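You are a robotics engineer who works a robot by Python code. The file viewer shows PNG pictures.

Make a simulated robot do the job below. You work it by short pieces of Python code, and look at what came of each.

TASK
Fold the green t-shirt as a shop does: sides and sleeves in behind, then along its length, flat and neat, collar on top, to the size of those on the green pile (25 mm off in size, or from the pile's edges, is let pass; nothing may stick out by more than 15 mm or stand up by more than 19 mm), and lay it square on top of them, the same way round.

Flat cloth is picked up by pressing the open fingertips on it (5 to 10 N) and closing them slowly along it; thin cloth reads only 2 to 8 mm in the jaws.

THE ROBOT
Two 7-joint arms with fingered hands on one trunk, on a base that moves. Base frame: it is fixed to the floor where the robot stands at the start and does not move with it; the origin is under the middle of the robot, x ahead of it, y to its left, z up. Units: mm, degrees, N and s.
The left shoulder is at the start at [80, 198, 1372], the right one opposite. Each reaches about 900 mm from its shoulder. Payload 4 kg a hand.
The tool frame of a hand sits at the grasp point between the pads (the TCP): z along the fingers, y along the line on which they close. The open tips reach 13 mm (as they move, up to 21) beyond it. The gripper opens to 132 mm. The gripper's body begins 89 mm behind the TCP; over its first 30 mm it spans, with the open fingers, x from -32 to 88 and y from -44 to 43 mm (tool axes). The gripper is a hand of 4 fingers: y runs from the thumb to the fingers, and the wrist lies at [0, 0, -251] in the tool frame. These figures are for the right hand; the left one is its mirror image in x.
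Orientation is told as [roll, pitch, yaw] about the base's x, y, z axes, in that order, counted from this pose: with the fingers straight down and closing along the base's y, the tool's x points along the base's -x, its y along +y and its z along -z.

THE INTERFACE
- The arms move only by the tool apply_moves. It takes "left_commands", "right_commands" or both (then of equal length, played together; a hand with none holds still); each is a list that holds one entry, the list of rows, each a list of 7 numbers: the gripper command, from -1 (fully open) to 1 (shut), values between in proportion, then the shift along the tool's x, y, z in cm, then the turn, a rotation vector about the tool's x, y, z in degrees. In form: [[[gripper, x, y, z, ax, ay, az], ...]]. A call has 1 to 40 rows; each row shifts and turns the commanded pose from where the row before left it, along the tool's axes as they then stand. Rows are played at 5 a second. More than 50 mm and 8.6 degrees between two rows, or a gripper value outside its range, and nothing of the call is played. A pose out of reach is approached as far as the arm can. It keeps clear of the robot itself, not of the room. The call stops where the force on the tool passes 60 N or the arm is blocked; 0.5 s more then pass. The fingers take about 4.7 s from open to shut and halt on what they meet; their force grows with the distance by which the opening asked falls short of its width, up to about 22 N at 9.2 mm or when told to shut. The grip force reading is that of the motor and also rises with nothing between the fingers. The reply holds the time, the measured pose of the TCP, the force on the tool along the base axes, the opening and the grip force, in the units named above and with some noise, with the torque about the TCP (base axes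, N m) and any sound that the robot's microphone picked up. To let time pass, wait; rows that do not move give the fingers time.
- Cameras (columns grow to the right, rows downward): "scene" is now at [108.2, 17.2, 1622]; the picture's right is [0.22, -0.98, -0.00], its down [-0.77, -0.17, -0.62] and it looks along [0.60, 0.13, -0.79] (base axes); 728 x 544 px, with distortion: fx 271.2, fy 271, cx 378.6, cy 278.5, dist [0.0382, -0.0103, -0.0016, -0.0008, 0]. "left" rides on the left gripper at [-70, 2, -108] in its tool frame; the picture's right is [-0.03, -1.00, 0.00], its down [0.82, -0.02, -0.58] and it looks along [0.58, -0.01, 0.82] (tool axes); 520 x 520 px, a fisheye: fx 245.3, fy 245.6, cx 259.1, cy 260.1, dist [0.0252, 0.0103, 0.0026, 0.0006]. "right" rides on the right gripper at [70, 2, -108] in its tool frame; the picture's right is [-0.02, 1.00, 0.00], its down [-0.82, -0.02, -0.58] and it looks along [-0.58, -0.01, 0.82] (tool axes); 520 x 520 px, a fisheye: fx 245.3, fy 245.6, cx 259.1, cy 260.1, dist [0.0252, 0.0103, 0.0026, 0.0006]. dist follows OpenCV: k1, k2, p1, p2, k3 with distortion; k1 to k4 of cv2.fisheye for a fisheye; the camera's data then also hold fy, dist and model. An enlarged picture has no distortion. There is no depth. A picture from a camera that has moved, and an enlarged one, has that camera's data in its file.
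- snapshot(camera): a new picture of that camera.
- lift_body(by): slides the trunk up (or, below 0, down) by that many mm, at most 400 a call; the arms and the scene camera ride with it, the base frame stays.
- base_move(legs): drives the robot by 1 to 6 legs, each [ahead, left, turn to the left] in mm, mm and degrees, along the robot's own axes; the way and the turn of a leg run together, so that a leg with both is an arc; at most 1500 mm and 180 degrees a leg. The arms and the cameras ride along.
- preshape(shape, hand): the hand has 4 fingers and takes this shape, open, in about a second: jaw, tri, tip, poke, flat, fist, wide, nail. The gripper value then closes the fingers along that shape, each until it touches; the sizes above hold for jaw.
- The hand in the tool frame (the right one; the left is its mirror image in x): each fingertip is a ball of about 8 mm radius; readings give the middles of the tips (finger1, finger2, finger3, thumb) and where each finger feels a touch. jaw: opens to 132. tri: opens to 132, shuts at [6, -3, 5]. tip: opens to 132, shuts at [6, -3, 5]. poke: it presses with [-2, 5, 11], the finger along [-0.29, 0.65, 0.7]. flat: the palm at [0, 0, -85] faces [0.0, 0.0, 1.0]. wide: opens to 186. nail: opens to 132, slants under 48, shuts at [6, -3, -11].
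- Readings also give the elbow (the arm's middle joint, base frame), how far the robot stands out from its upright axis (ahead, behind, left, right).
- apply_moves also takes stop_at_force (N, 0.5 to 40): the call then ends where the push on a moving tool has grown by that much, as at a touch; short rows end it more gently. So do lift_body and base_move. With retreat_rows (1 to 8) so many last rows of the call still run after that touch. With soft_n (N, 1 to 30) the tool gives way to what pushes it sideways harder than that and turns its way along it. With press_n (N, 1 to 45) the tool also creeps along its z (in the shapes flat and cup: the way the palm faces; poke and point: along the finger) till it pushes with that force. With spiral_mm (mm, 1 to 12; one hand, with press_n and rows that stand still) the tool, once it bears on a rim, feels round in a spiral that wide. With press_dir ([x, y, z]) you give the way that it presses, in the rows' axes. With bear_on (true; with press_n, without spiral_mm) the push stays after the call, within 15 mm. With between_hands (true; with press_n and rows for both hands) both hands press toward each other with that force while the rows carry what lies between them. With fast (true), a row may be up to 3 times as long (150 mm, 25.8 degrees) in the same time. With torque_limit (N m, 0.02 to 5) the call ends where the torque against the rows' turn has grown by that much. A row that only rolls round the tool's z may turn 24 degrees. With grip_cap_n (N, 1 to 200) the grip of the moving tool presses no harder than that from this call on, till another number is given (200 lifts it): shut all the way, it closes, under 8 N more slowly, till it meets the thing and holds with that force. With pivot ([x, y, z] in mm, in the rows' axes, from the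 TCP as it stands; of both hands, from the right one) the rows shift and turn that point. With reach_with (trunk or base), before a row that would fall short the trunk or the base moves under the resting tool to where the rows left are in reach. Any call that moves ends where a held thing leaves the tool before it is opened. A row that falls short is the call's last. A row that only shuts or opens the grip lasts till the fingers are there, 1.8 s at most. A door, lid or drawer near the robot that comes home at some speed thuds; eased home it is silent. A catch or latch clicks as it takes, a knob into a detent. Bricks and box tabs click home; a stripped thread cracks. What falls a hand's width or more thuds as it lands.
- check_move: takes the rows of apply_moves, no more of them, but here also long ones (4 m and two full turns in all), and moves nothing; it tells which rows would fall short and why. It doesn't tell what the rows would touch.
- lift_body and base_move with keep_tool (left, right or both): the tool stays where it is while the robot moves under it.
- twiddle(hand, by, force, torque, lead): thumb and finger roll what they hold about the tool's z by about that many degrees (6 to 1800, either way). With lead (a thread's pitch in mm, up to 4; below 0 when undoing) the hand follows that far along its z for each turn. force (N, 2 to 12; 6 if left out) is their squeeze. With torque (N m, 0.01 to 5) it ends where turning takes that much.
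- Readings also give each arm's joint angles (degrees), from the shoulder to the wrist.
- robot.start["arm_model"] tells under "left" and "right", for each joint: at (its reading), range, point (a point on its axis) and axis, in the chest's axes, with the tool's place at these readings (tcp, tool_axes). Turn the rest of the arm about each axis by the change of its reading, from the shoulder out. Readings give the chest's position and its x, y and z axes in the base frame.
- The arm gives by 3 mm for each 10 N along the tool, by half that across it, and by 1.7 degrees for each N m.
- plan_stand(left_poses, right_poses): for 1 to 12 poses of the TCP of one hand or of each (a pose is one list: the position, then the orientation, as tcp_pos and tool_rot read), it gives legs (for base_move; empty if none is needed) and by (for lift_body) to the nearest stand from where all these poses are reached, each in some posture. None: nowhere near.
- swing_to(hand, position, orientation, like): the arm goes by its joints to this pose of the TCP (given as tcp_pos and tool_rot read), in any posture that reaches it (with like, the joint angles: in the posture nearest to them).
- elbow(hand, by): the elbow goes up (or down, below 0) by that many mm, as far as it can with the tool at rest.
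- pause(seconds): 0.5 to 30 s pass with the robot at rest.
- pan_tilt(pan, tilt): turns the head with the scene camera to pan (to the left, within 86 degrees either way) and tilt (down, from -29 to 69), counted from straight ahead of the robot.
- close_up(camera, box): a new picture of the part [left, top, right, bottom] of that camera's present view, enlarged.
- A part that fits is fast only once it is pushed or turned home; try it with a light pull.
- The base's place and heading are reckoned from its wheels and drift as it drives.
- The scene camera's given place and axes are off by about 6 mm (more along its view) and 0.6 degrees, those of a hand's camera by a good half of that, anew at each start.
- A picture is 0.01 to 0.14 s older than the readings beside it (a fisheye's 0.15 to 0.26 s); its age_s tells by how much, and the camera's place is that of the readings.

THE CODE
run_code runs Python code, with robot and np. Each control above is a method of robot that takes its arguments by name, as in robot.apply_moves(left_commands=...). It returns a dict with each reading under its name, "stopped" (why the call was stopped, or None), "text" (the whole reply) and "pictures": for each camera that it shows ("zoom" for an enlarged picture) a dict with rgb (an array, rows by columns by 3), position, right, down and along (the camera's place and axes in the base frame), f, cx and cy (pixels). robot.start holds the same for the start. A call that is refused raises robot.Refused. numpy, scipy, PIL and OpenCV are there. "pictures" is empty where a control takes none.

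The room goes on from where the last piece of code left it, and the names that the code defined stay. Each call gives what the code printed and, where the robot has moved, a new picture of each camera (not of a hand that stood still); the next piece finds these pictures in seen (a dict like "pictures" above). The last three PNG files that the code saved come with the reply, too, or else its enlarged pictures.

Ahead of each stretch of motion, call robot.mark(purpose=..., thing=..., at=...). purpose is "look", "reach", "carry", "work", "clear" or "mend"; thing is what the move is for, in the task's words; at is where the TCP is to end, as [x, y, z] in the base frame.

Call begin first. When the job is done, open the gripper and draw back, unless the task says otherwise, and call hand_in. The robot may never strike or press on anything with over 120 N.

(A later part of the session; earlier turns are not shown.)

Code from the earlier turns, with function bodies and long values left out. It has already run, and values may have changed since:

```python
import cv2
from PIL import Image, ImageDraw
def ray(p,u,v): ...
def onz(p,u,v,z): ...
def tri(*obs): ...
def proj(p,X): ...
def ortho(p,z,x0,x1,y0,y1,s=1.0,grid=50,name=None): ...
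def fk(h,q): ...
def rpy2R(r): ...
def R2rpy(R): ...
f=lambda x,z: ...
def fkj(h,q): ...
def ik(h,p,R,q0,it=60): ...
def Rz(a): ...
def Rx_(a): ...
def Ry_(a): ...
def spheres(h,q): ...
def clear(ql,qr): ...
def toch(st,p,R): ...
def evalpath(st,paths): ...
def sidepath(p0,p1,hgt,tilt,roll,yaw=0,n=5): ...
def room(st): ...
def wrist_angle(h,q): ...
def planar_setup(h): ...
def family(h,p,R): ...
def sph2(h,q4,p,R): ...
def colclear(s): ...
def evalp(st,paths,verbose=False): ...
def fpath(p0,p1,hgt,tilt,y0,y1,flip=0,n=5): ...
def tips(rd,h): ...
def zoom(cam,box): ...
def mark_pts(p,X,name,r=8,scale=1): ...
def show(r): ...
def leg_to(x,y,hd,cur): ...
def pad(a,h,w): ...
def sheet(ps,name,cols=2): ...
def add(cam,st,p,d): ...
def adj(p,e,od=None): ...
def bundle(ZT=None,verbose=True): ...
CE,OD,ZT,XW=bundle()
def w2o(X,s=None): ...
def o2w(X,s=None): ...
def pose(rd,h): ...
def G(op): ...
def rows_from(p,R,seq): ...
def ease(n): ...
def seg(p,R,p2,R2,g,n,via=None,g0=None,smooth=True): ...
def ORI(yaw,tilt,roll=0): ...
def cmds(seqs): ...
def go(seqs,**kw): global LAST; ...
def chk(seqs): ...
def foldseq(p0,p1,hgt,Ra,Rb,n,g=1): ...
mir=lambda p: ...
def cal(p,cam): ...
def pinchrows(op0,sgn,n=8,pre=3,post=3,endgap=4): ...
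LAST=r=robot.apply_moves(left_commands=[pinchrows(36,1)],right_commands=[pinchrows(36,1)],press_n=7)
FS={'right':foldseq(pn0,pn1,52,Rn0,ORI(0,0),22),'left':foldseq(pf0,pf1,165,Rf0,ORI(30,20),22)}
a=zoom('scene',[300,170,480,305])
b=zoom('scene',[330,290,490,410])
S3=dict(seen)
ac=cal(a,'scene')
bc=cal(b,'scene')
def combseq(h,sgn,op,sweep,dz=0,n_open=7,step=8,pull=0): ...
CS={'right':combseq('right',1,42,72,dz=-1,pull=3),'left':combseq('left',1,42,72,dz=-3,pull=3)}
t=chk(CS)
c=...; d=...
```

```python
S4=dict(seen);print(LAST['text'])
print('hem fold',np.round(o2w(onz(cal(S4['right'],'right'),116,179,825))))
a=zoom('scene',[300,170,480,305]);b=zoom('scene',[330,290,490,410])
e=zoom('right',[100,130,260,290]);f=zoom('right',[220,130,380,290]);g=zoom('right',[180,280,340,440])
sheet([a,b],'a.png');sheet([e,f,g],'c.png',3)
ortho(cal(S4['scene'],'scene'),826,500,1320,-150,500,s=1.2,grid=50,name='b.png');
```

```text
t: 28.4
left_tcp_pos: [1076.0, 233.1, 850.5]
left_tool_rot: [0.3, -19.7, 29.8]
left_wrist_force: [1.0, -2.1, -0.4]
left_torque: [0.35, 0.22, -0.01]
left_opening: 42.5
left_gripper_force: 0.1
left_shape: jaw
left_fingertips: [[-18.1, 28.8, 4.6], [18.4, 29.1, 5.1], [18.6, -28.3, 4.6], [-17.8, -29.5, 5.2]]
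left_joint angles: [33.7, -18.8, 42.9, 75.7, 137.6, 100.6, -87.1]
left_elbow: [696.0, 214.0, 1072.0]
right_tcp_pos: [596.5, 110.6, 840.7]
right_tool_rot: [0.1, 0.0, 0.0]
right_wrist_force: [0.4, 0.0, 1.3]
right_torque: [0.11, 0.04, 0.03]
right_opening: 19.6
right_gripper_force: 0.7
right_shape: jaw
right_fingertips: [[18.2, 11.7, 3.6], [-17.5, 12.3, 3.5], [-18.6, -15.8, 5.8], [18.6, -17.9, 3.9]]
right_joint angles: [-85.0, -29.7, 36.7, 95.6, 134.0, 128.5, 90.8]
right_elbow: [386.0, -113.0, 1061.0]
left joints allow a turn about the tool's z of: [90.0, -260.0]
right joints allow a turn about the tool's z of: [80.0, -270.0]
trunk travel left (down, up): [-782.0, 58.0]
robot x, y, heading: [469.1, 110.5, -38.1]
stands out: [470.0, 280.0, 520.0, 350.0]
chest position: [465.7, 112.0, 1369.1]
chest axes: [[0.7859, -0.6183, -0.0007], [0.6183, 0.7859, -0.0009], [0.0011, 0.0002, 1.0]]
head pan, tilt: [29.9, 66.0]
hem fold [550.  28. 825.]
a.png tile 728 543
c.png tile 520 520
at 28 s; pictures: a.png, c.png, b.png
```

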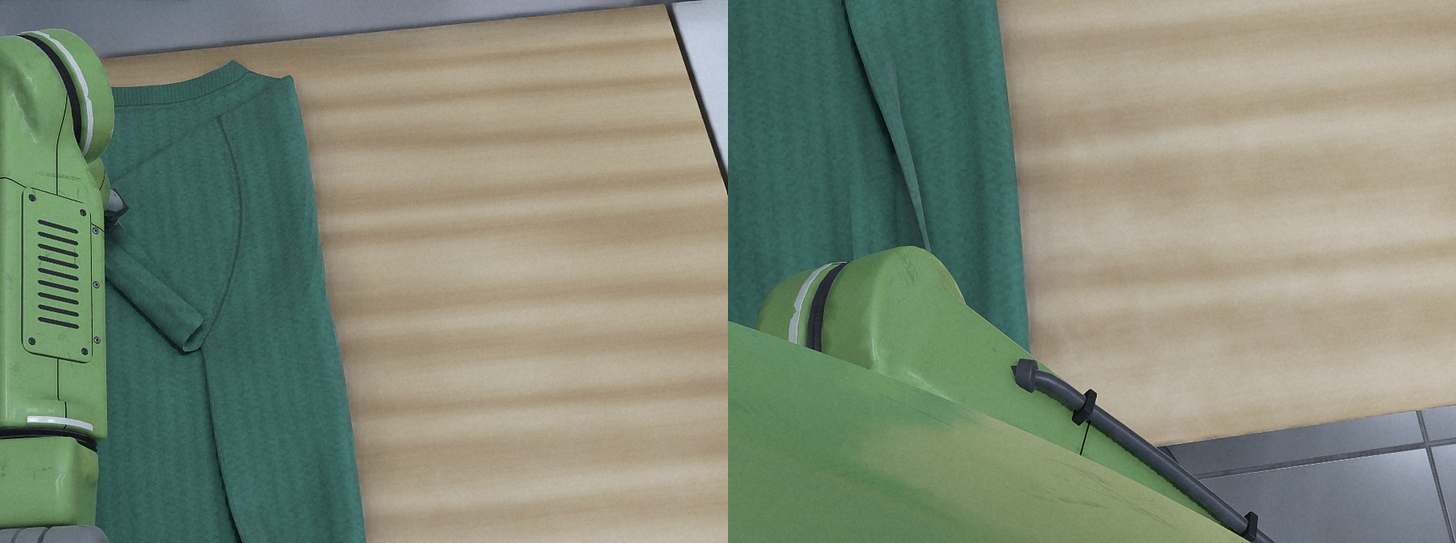

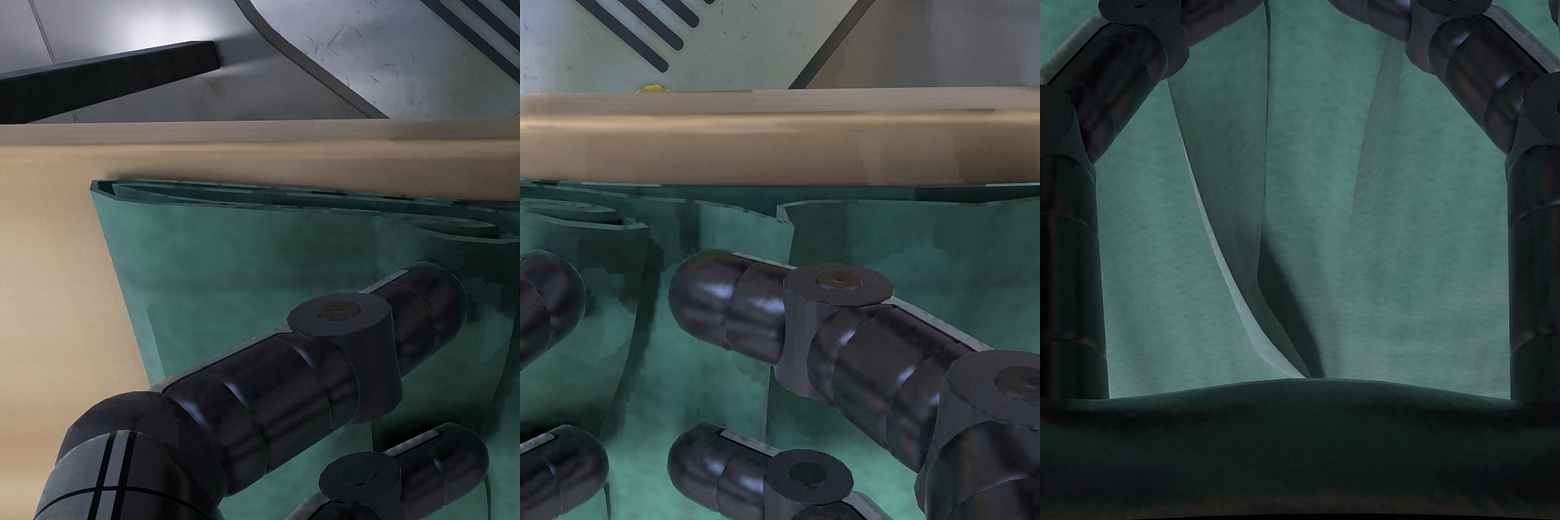

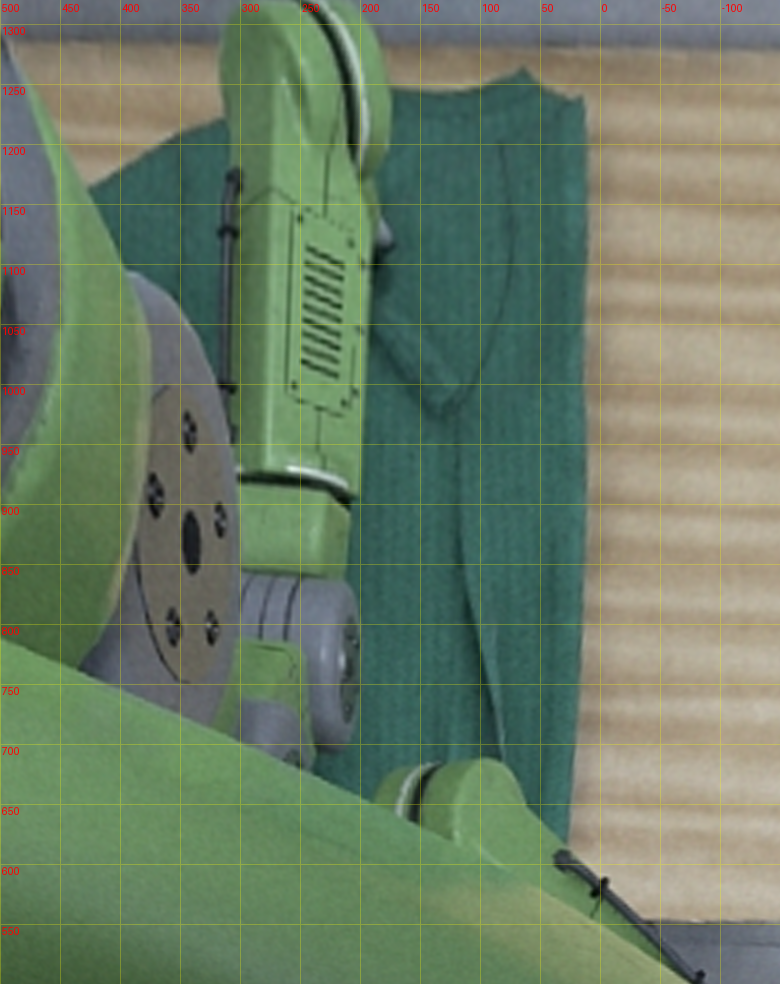

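```python
A=ortho(cal(S3['right'],'right'),825,535,735,-10,420,s=3,grid=50,name='a1.png');B=ortho(cal(S4['right'],'right'),825,535,735,-10,420,s=3,grid=50,name='a2.png')
def enh(im):
    g=im[...,1].astype(np.float32);g=(g-cv2.GaussianBlur(g,(0,0),25))/ (cv2.GaussianBlur(g,(0,0),25)+5);return cv2.GaussianBlur(g,(0,0),1.5)
Image.fromarray(np.vstack([np.array(Image.open('a1.png')),np.array(Image.open('a2.png'))])).save('a.png')
Image.fromarray(np.clip(128+900*np.vstack([enh(A),enh(B)]),0,255).astype(np.uint8)).save('b.png')
import os;os.remove('a1.png');os.remove('a2.png')
print('Lpit',np.round(o2w(onz(cal(S4['left'],'left'),37,243,824))),XW['Lpit'],np.round(o2w(onz(cal(S3['left'],'left'),7,244,824))))
```

```text
Lpit [970. 393. 824.] [972.21915613 396.16426179 822.68382865] [968. 395. 824.]
at 28 s; pictures: a.png, b.png
```

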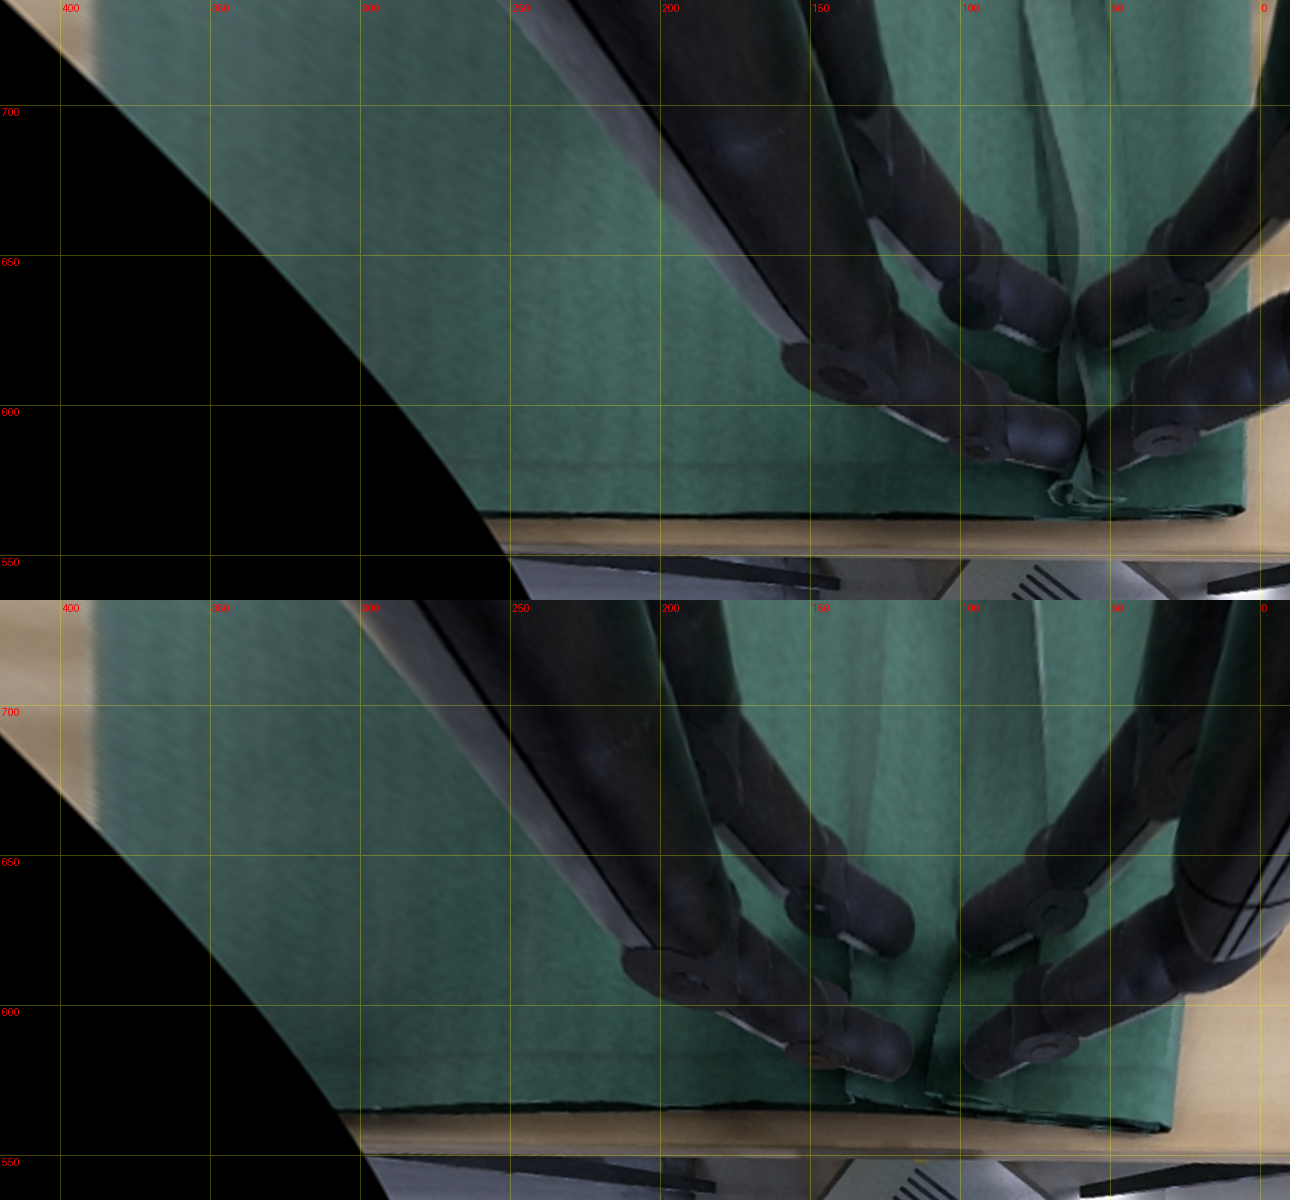

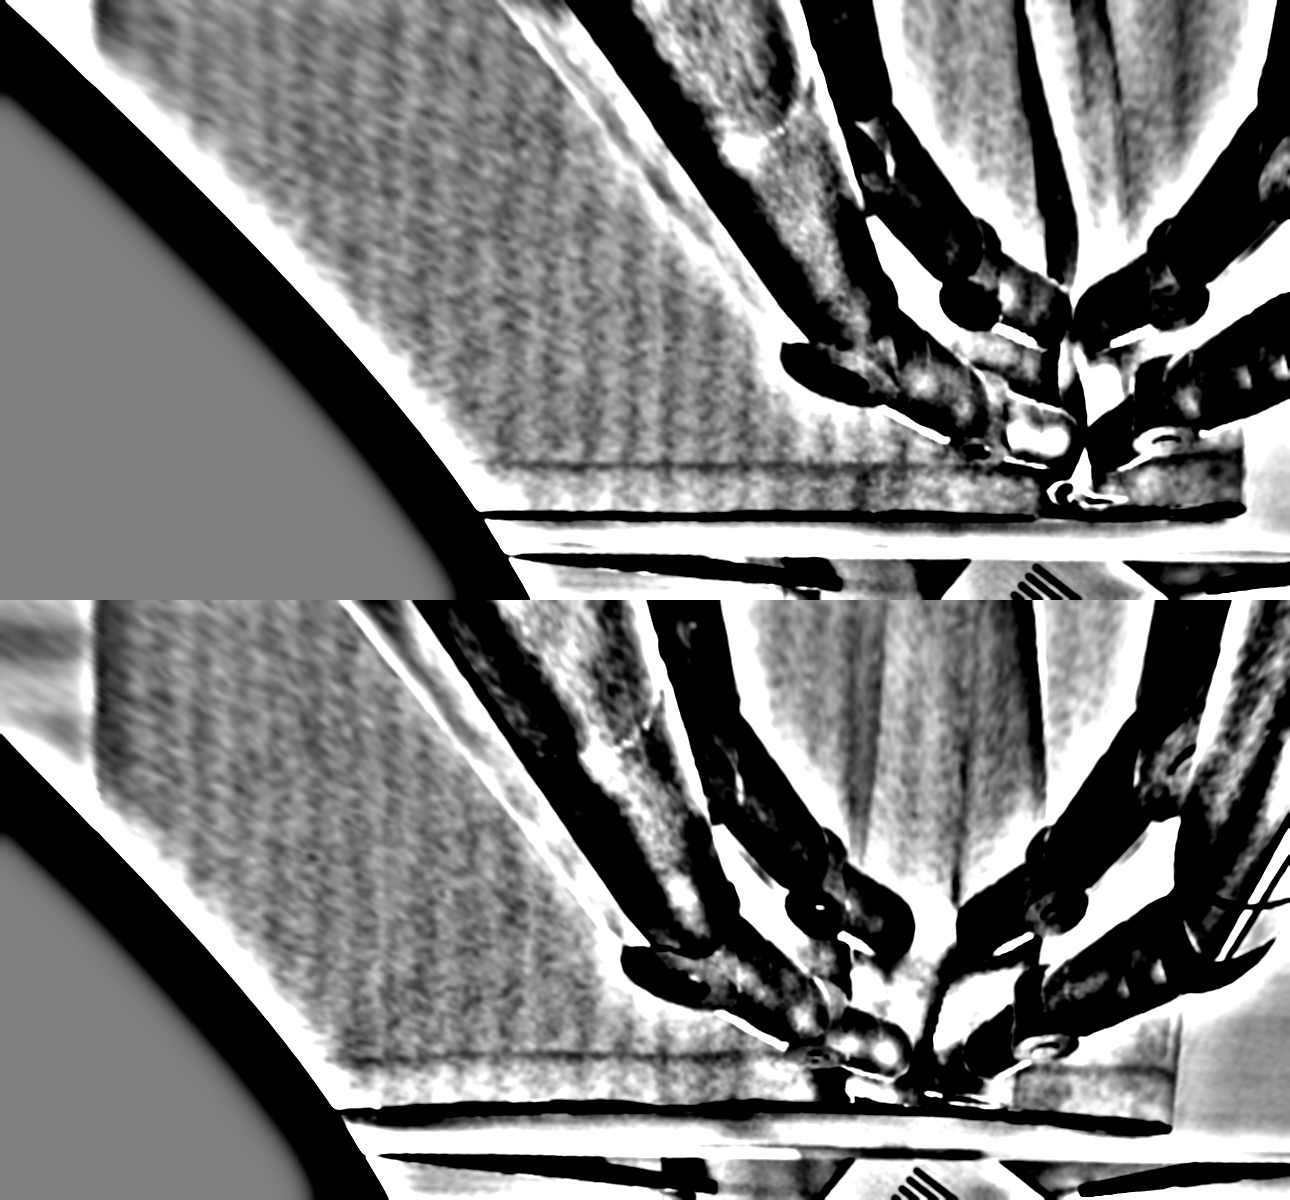

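```python
p,R=pose(LAST,'right');pl,Rl=pose(LAST,'left')
robot.mark(purpose='mend',thing='draw the hem end of the fold of the green t-shirt back',at=(p+[0,-21,-2]).tolist())
sr=[(p+[0,0,-2.5],R,G(20))]+[(p+np.array([0,-21*i/5,-2.5]),R,G(20)) for i in range(1,6)]
dl=Rl[:,1].copy();dl[2]=0;dl/=np.linalg.norm(dl);cl=np.array([dl[1],-dl[0],0])
sl=[(pl+[0,0,10],Rl,G(42))]+seg(pl+[0,0,10],Rl,pl+np.array([0,0,30])-dl*60-cl*45,ORI(33,14),G(30),5)
r=go({'right':sr,'left':sl});print(r['right_fingertips'])
S5={c:robot.snapshot(camera=c)['pictures'][c] for c in('right','left')}
ortho(cal(S5['right'],'right'),825,535,785,-30,300,s=3,grid=50,name='a.png');ortho(cal(S5['left'],'left'),828,930,1200,0,330,s=3,grid=50,name='b.png');
```

```text
stopped None t 30.1 base [469.1, 110.5, -38.1] chest [465.7, 111.8, 1369.1]
left [1067.0, 158.2, 880.3] [-0.1, -14.2, 33.1] F [0.3, 0.1, -0.4] op 29.6 gf 0.0 q [23.9, -16.1, 47.7, 72.8, 130.9, 116.0, -83.0]
right [597.7, 90.6, 839.3] [0.1, 0.0, 0.0] F [0.1, 2.3, 3.5] op 20.4 gf 0.2 q [-81.9, -32.3, 36.6, 97.7, 134.6, 127.5, 88.3]
[[18.2, 17.3, 4.6], [-17.8, 17.9, 5.4], [-17.3, -18.2, 5.2], [17.8, -18.0, 4.9]]
at 30 s; pictures: scene, right, left, a.png, b.png
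```

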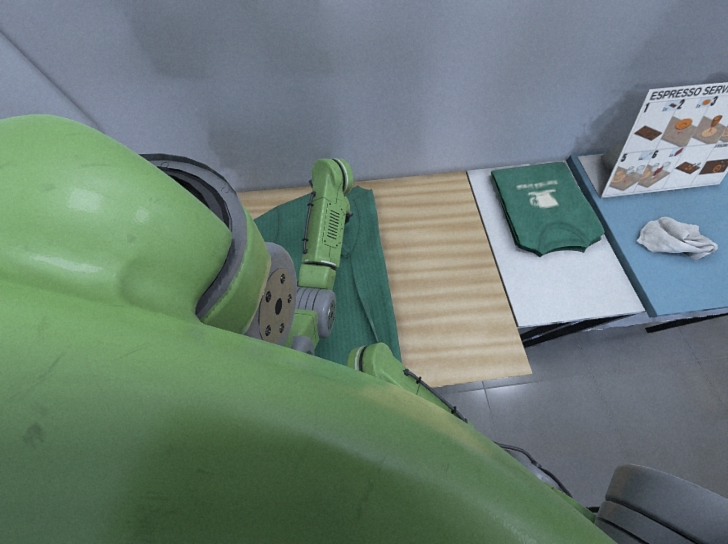

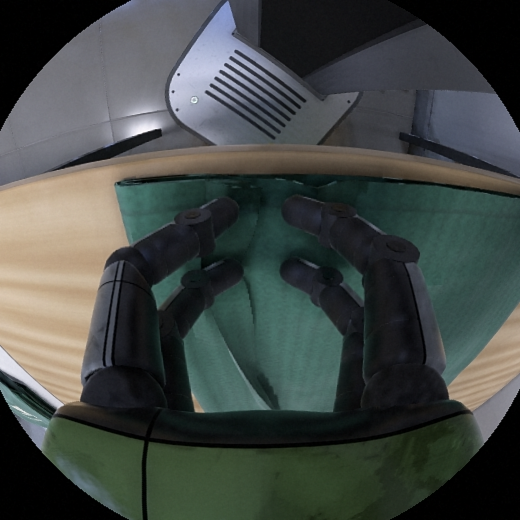

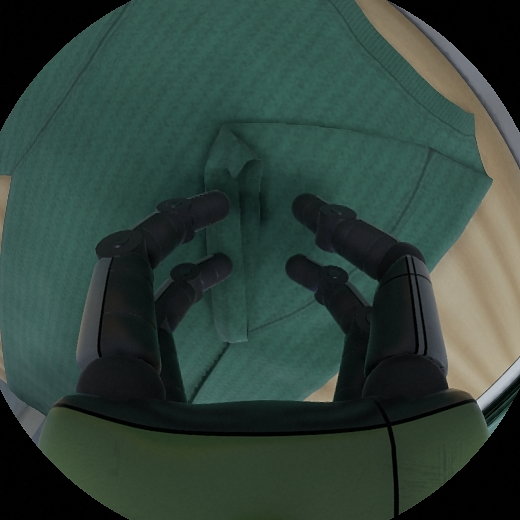

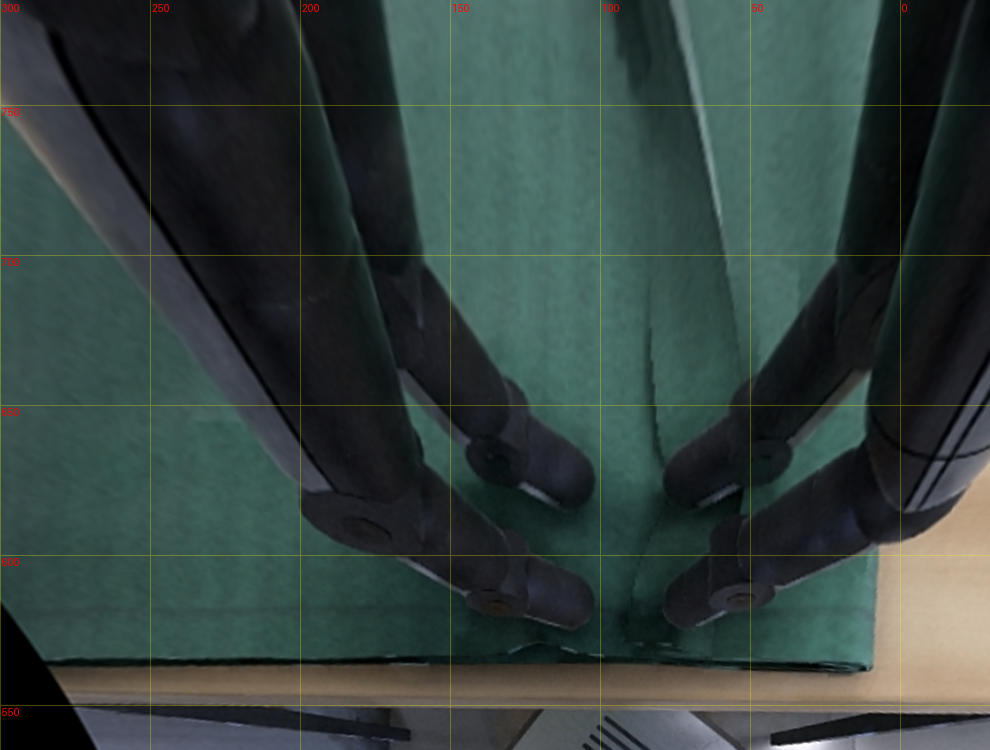

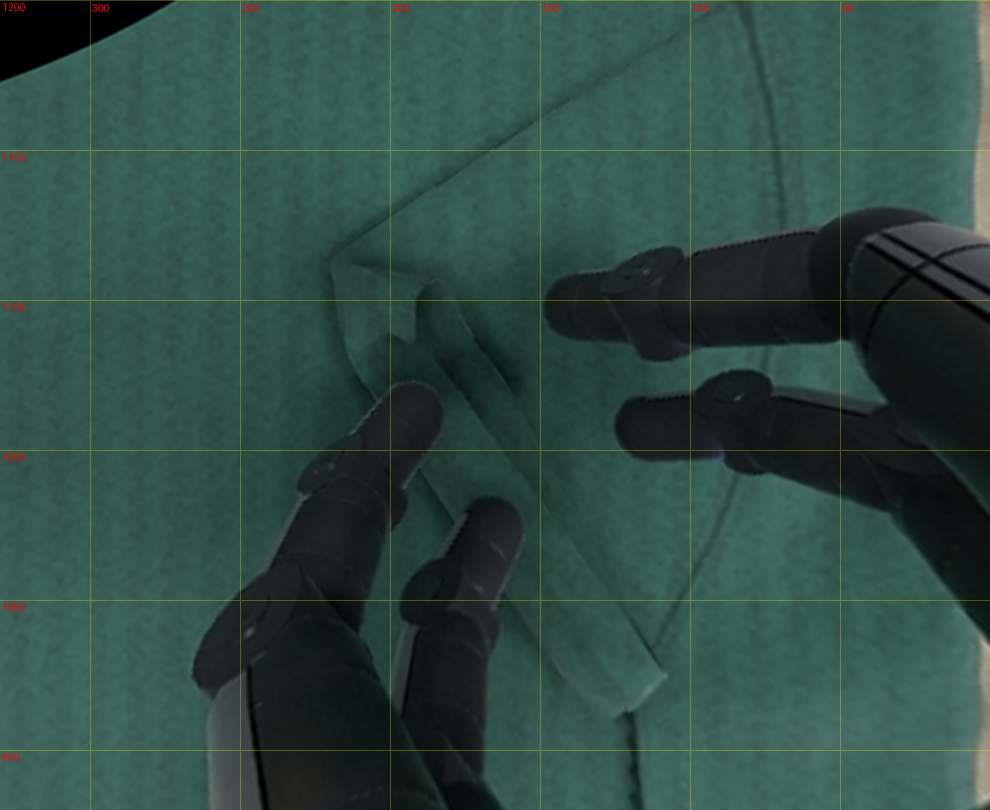

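```python
c=zoom('left',[170,105,300,235]);d=zoom('left',[170,240,300,370]);e=zoom('right',[180,150,330,300]);f=zoom('right',[170,280,320,430])
Image.fromarray(np.vstack([np.hstack([c['rgb'],e['rgb']]),np.hstack([d['rgb'],f['rgb']])])).point(lambda v:min(255,int(v*1.8))).resize((1300,1300),Image.BICUBIC).save('a.png')
```

```text
at 30 s; pictures: a.png
```

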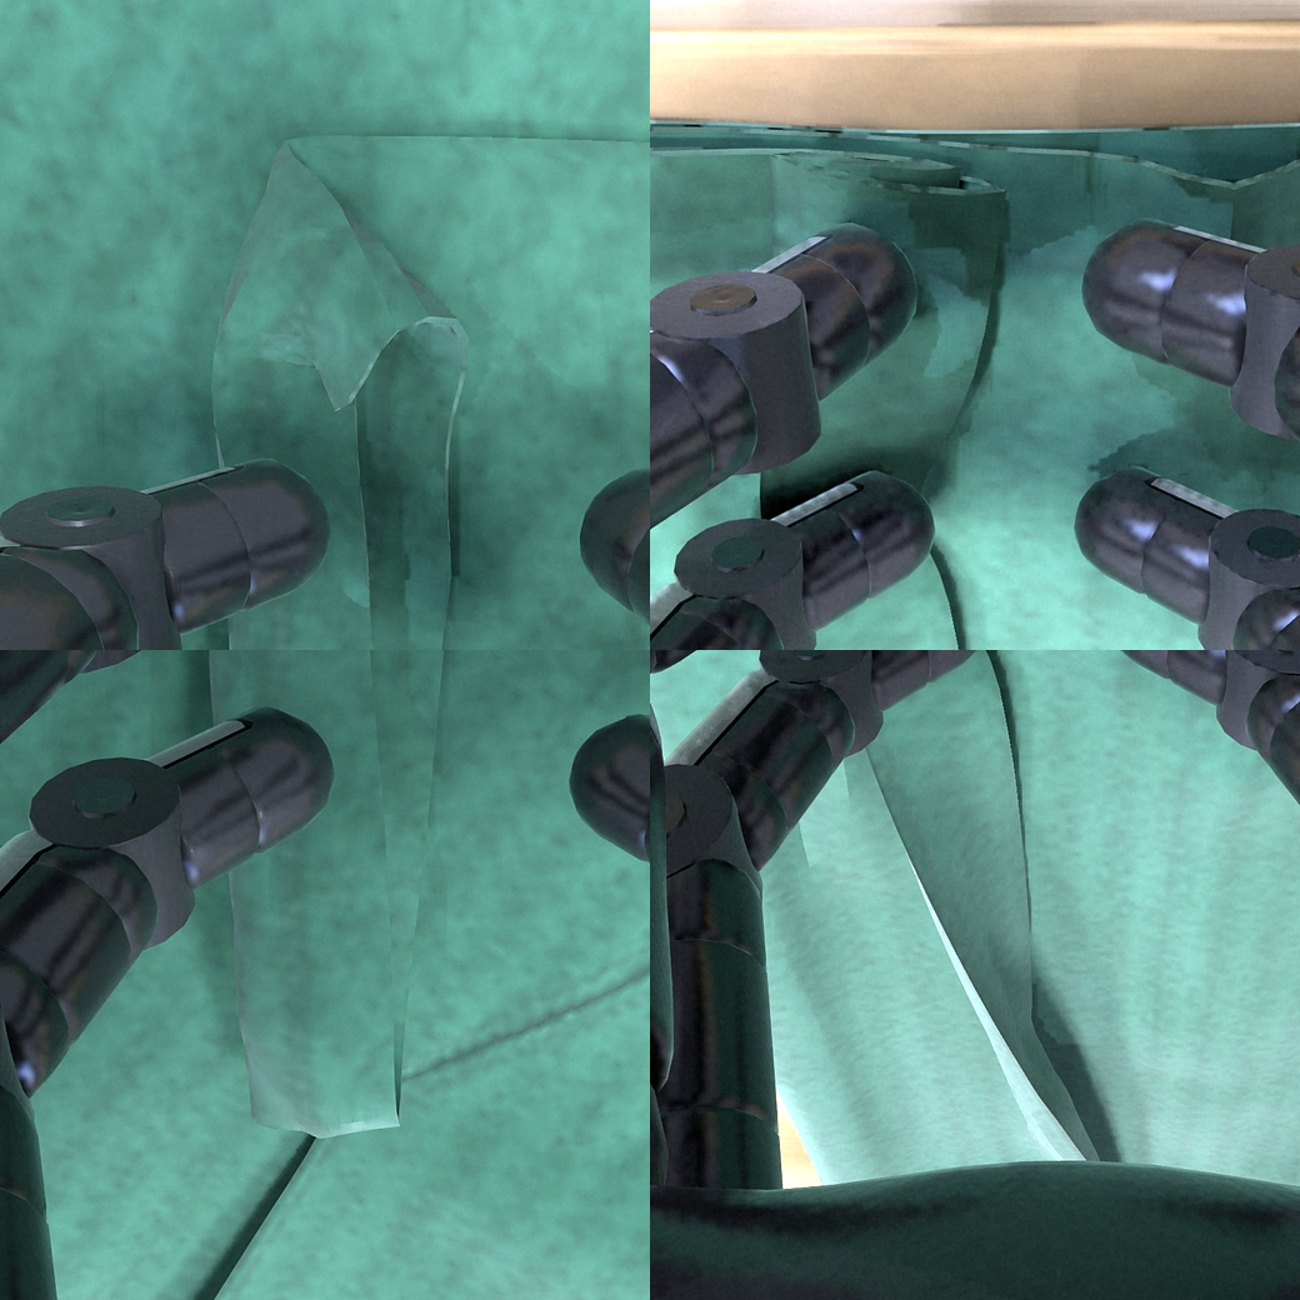

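```python
p,R=pose(LAST,'right');pl,Rl=pose(LAST,'left')
tr_=np.array([606,42,842.]);tl_=np.array([1062,149,843.]);Rl2=ORI(36,0)
sr=[(p+[0,-2,12],R,G(20))]+seg(p+[0,-2,12],R,tr_+[0,0,12],ORI(0,0),G(20),3)+seg(tr_+[0,0,12],ORI(0,0),tr_,ORI(0,0),G(20),2)
sl=seg(pl,Rl,tl_+[0,0,14],Rl2,G(24),4)+seg(tl_+[0,0,14],Rl2,tl_,Rl2,G(24),2)
t=chk({'right':sr,'left':sl})
def spreadrows(op0,op1,sgn,n,pre=0):
    return [[G(op0),0,0,0,0,0,0]]*pre+[[G(op0+(op1-op0)*i/n),0,sgn*(op1-op0)/2/n/10,0,0,0,0] for i in range(1,n+1)]
if t.startswith('every row'):
    robot.mark(purpose='work',thing='smooth the curled edges of the green t-shirt flat',at=tl_.tolist())
    r=go({'right':sr,'left':sl})
    LAST=r=robot.apply_moves(left_commands=[spreadrows(24,48,1,5,5)],right_commands=[spreadrows(20,44,1,5,5)],press_n=4);show(r);print(r['left_fingertips'],r['right_fingertips'])
```

```text
every row is in reach
left fingertips at the last pose, as now bent (base frame): [[1063.0, 178.0, 838.0], [1034.0, 157.0, 838.0], [1061.0, 120.0, 838.0], [1090.0, 141.0, 838.0]]
right fingertips at the last pose, as now bent (base frame): [[588.0, 58.0, 836.0], [624.0, 58.0, 836.0], [624.0, 22.0, 836.0], [587.0, 22.0, 836.0]]
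stopped None t 31.8 base [469.1, 110.5, -38.1] chest [466.1, 111.7, 1372.8]
left [1062.1, 149.2, 842.4] [0.1, 0.1, 36.0] F [-1.7, -1.0, 1.5] op 23.7 gf 0.0 q [28.7, -6.2, 42.5, 60.9, 138.9, 120.2, -85.6]
right [605.7, 40.9, 841.2] [0.2, 0.0, 0.0] F [1.4, 1.4, 1.7] op 21.8 gf 0.0 q [-72.0, -37.5, 37.3, 100.9, 136.1, 125.3, 79.8]
stopped None t 34.5 base [469.1, 110.5, -38.1] chest [465.6, 111.8, 1372.8]
left [1054.7, 159.1, 838.6] [0.1, 0.0, 35.9] F [2.3, -2.0, 2.2] op 51.1 gf 7.2 q [30.0, -8.1, 42.9, 62.3, 139.2, 119.7, -86.6]
right [605.6, 52.4, 837.6] [-0.1, 0.1, 0.0] F [3.0, 0.6, 0.4] op 44.8 gf 14.0 q [-74.3, -35.7, 36.6, 99.5, 136.0, 125.2, 82.1]
[[-17.7, 34.6, 5.1], [18.0, 37.5, 4.7], [18.3, -31.6, 5.0], [-18.4, -32.4, 5.1]] [[18.0, 25.0, 3.7], [-18.5, 30.4, 4.7], [-17.0, -28.9, 5.2], [18.5, -31.0, 4.8]]
at 35 s; pictures: scene, right, left
```

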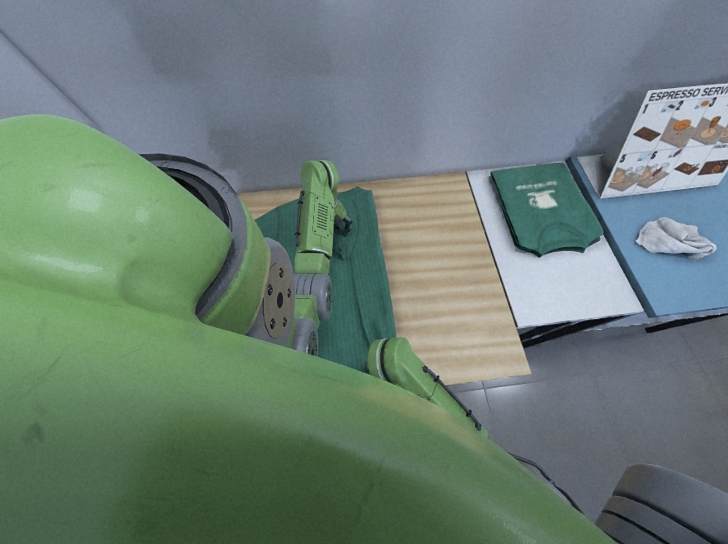

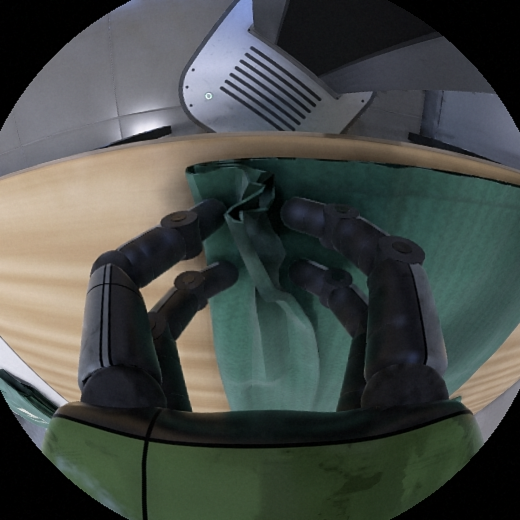

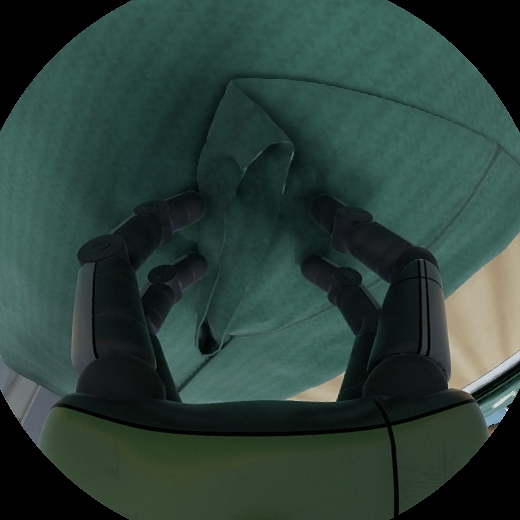

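```python
print(LAST['text'])
S6=dict(seen)
e=zoom('right',[170,140,340,310]);f=zoom('right',[170,260,340,430]);c=zoom('left',[160,70,340,250]);d=zoom('left',[160,200,340,380])
Image.fromarray(np.vstack([np.hstack([c['rgb'],e['rgb']]),np.hstack([d['rgb'],f['rgb']])])).point(lambda v:min(255,int(v*1.8))).resize((1300,1300),Image.BICUBIC).save('a.png')
ortho(cal(S6['right'],'right'),825,535,785,-30,300,s=3,grid=50,name='b.png');
g=zoom('scene',[310,250,450,390]);Image.fromarray(g['rgb']).save('c.png')
```

```text
t: 34.5
left_tcp_pos: [1054.7, 159.1, 838.6]
left_tool_rot: [0.1, 0.0, 35.9]
left_wrist_force: [2.3, -2.0, 2.2]
left_torque: [0.03, 0.4, -0.08]
left_opening: 51.1
left_gripper_force: 7.2
left_shape: jaw
left_fingertips: [[-17.7, 34.6, 5.1], [18.0, 37.5, 4.7], [18.3, -31.6, 5.0], [-18.4, -32.4, 5.1]]
left_joint angles: [30.0, -8.1, 42.9, 62.3, 139.2, 119.7, -86.6]
left_elbow: [750.0, 203.0, 1089.0]
right_tcp_pos: [605.6, 52.4, 837.6]
right_tool_rot: [-0.1, 0.1, 0.0]
right_wrist_force: [3.0, 0.6, 0.4]
right_torque: [-0.28, 0.53, -0.06]
right_opening: 44.8
right_gripper_force: 14.0
right_shape: jaw
right_fingertips: [[18.0, 25.0, 3.7], [-18.5, 30.4, 4.7], [-17.0, -28.9, 5.2], [18.5, -31.0, 4.8]]
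right_joint angles: [-74.3, -35.7, 36.6, 99.5, 136.0, 125.2, 82.1]
right_elbow: [357.0, -128.0, 1069.0]
left joints allow a turn about the tool's z of: [90.0, -260.0]
right joints allow a turn about the tool's z of: [90.0, -260.0]
trunk travel left (down, up): [-782.0, 58.0]
robot x, y, heading: [469.1, 110.5, -38.1]
stands out: [510.0, 280.0, 500.0, 370.0]
chest position: [465.6, 111.8, 1372.8]
chest axes: [[0.7859, -0.6183, -0.0007], [0.6183, 0.7859, -0.0007], [0.001, 0.0001, 1.0]]
head pan, tilt: [29.9, 66.0]
at 36 s; pictures: a.png, b.png, c.png
```

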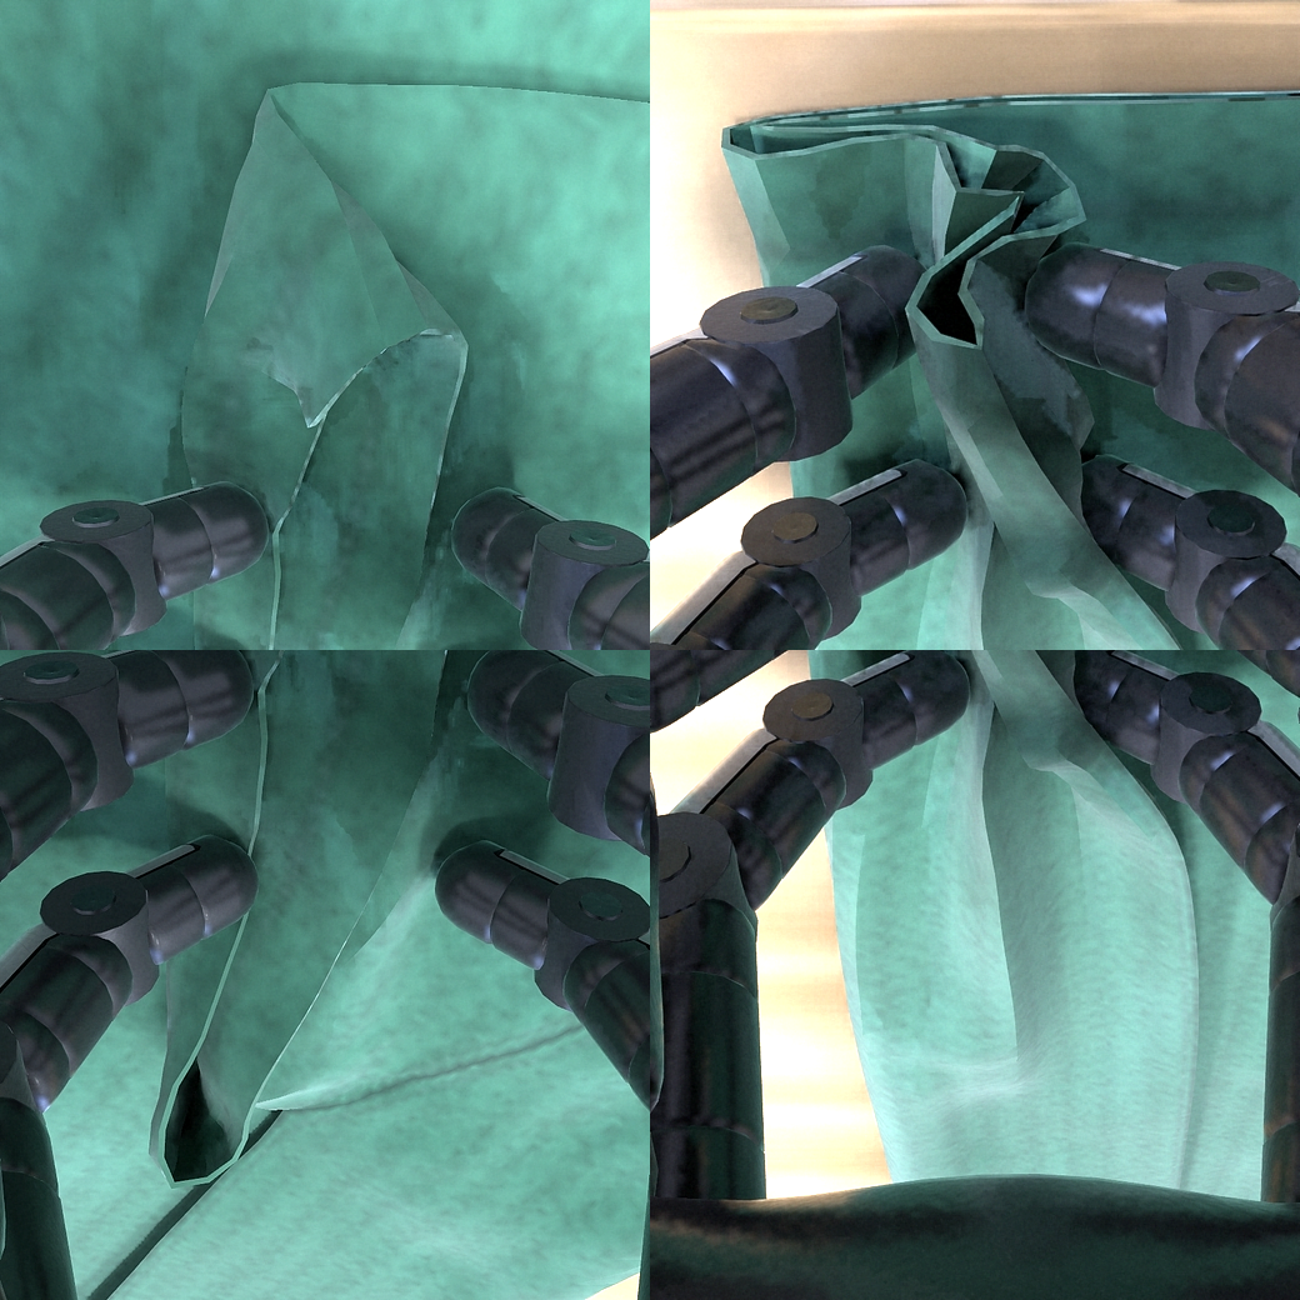

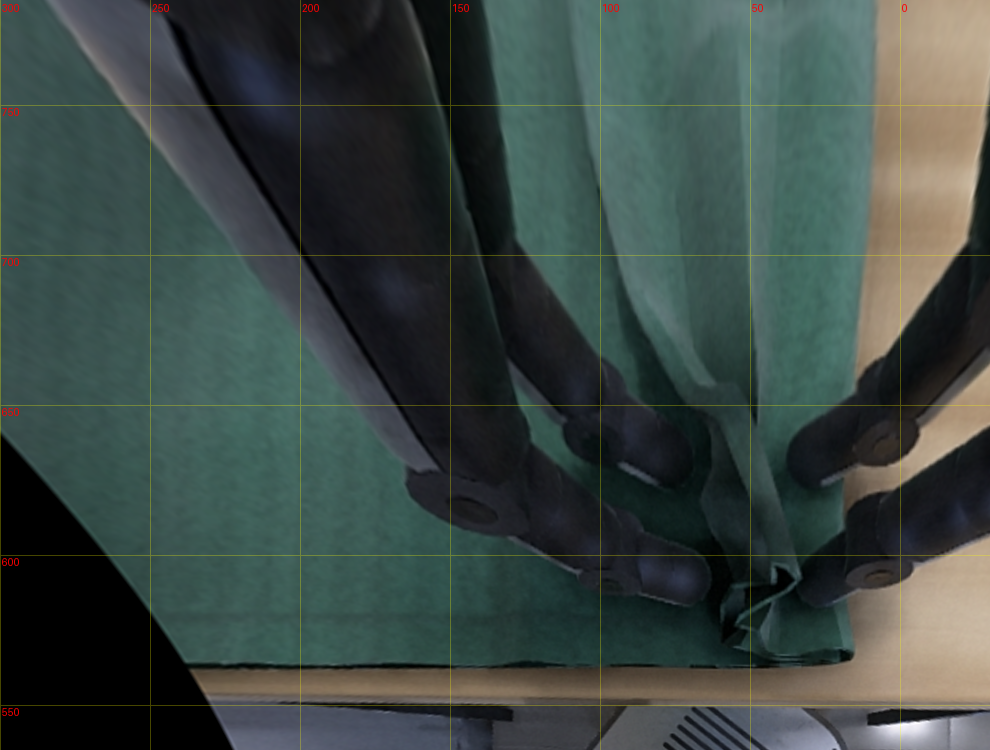

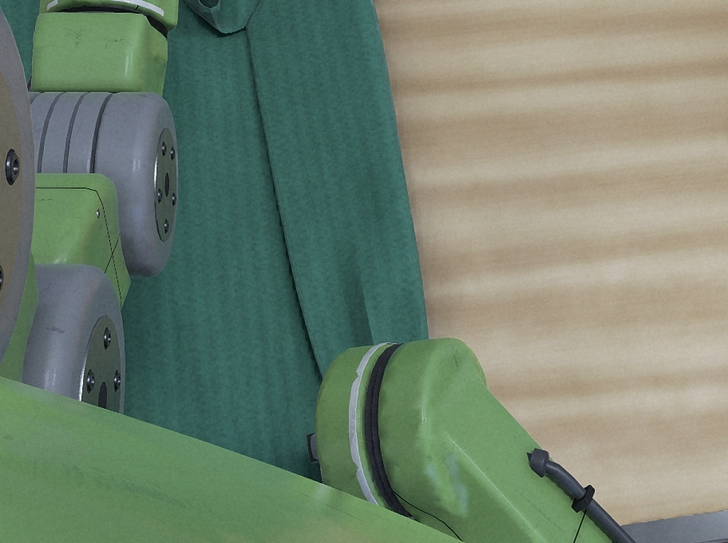

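```python
p,R=pose(LAST,'right');pl,Rl=pose(LAST,'left')
R=ORI(0,0)
robot.mark(purpose='mend',thing='brush the standing hem corner of the green t-shirt flat',at=[606,150,846])
sr=[(np.array([606,p[1],842.]),R,G(44)),(np.array([606,p[1]+2,846.]),R,G(44))]+[(np.array([606-i*.5,p[1]+2+8*i,846.]),R,G(44)) for i in range(1,6)]
sl=seg(pl,Rl,pl+np.array([0,0,40]),Rl,G(48),7)
r=go({'right':sr,'left':sl});print(r['right_fingertips'],r['left_fingertips'])
def bright(ps,name,k=1.8,size=650,cols=2):
    ims=[np.array(Image.fromarray(p['rgb']).resize((size,int(size*p['rgb'].shape[0]/p['rgb'].shape[1])),Image.BICUBIC)) for p in ps]
    h=max(i.shape[0] for i in ims);ims=[pad(i,h,size) for i in ims]
    while len(ims)%cols:ims.append(np.zeros((h,size,3),np.uint8))
    A=np.vstack([np.hstack(ims[i:i+cols]) for i in range(0,len(ims),cols)]).astype(float)/255
    Image.fromarray((np.clip(A**(1/k),0,1)*255).astype(np.uint8)).save(name)
bright([zoom('left',[150,100,350,360]),zoom('right',[110,140,350,400])],'a.png',k=1.4,size=750)
```

```text
stopped None t 37.6 base [469.1, 110.5, -38.1] chest [466.1, 111.9, 1372.7]
left [1055.1, 158.9, 877.5] [0.1, 0.0, 36.0] F [0.1, -0.2, -1.3] op 46.6 gf 0.1 q [29.9, -10.4, 49.3, 63.4, 134.1, 128.2, -91.7]
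right [603.3, 94.9, 846.0] [0.0, 0.0, 0.0] F [1.4, 0.3, 1.5] op 15.2 gf 0.5 q [-81.8, -31.2, 37.3, 96.6, 133.9, 128.6, 87.5]
[[18.1, 12.7, 5.9], [-17.9, 18.5, 5.7], [-18.0, -15.4, 5.0], [17.4, -16.4, 4.3]] [[-17.9, 32.0, 5.1], [18.3, 32.3, 4.9], [17.9, -32.2, 5.9], [-18.4, -32.4, 5.1]]
at 38 s; pictures: scene, right, left, a.png
```

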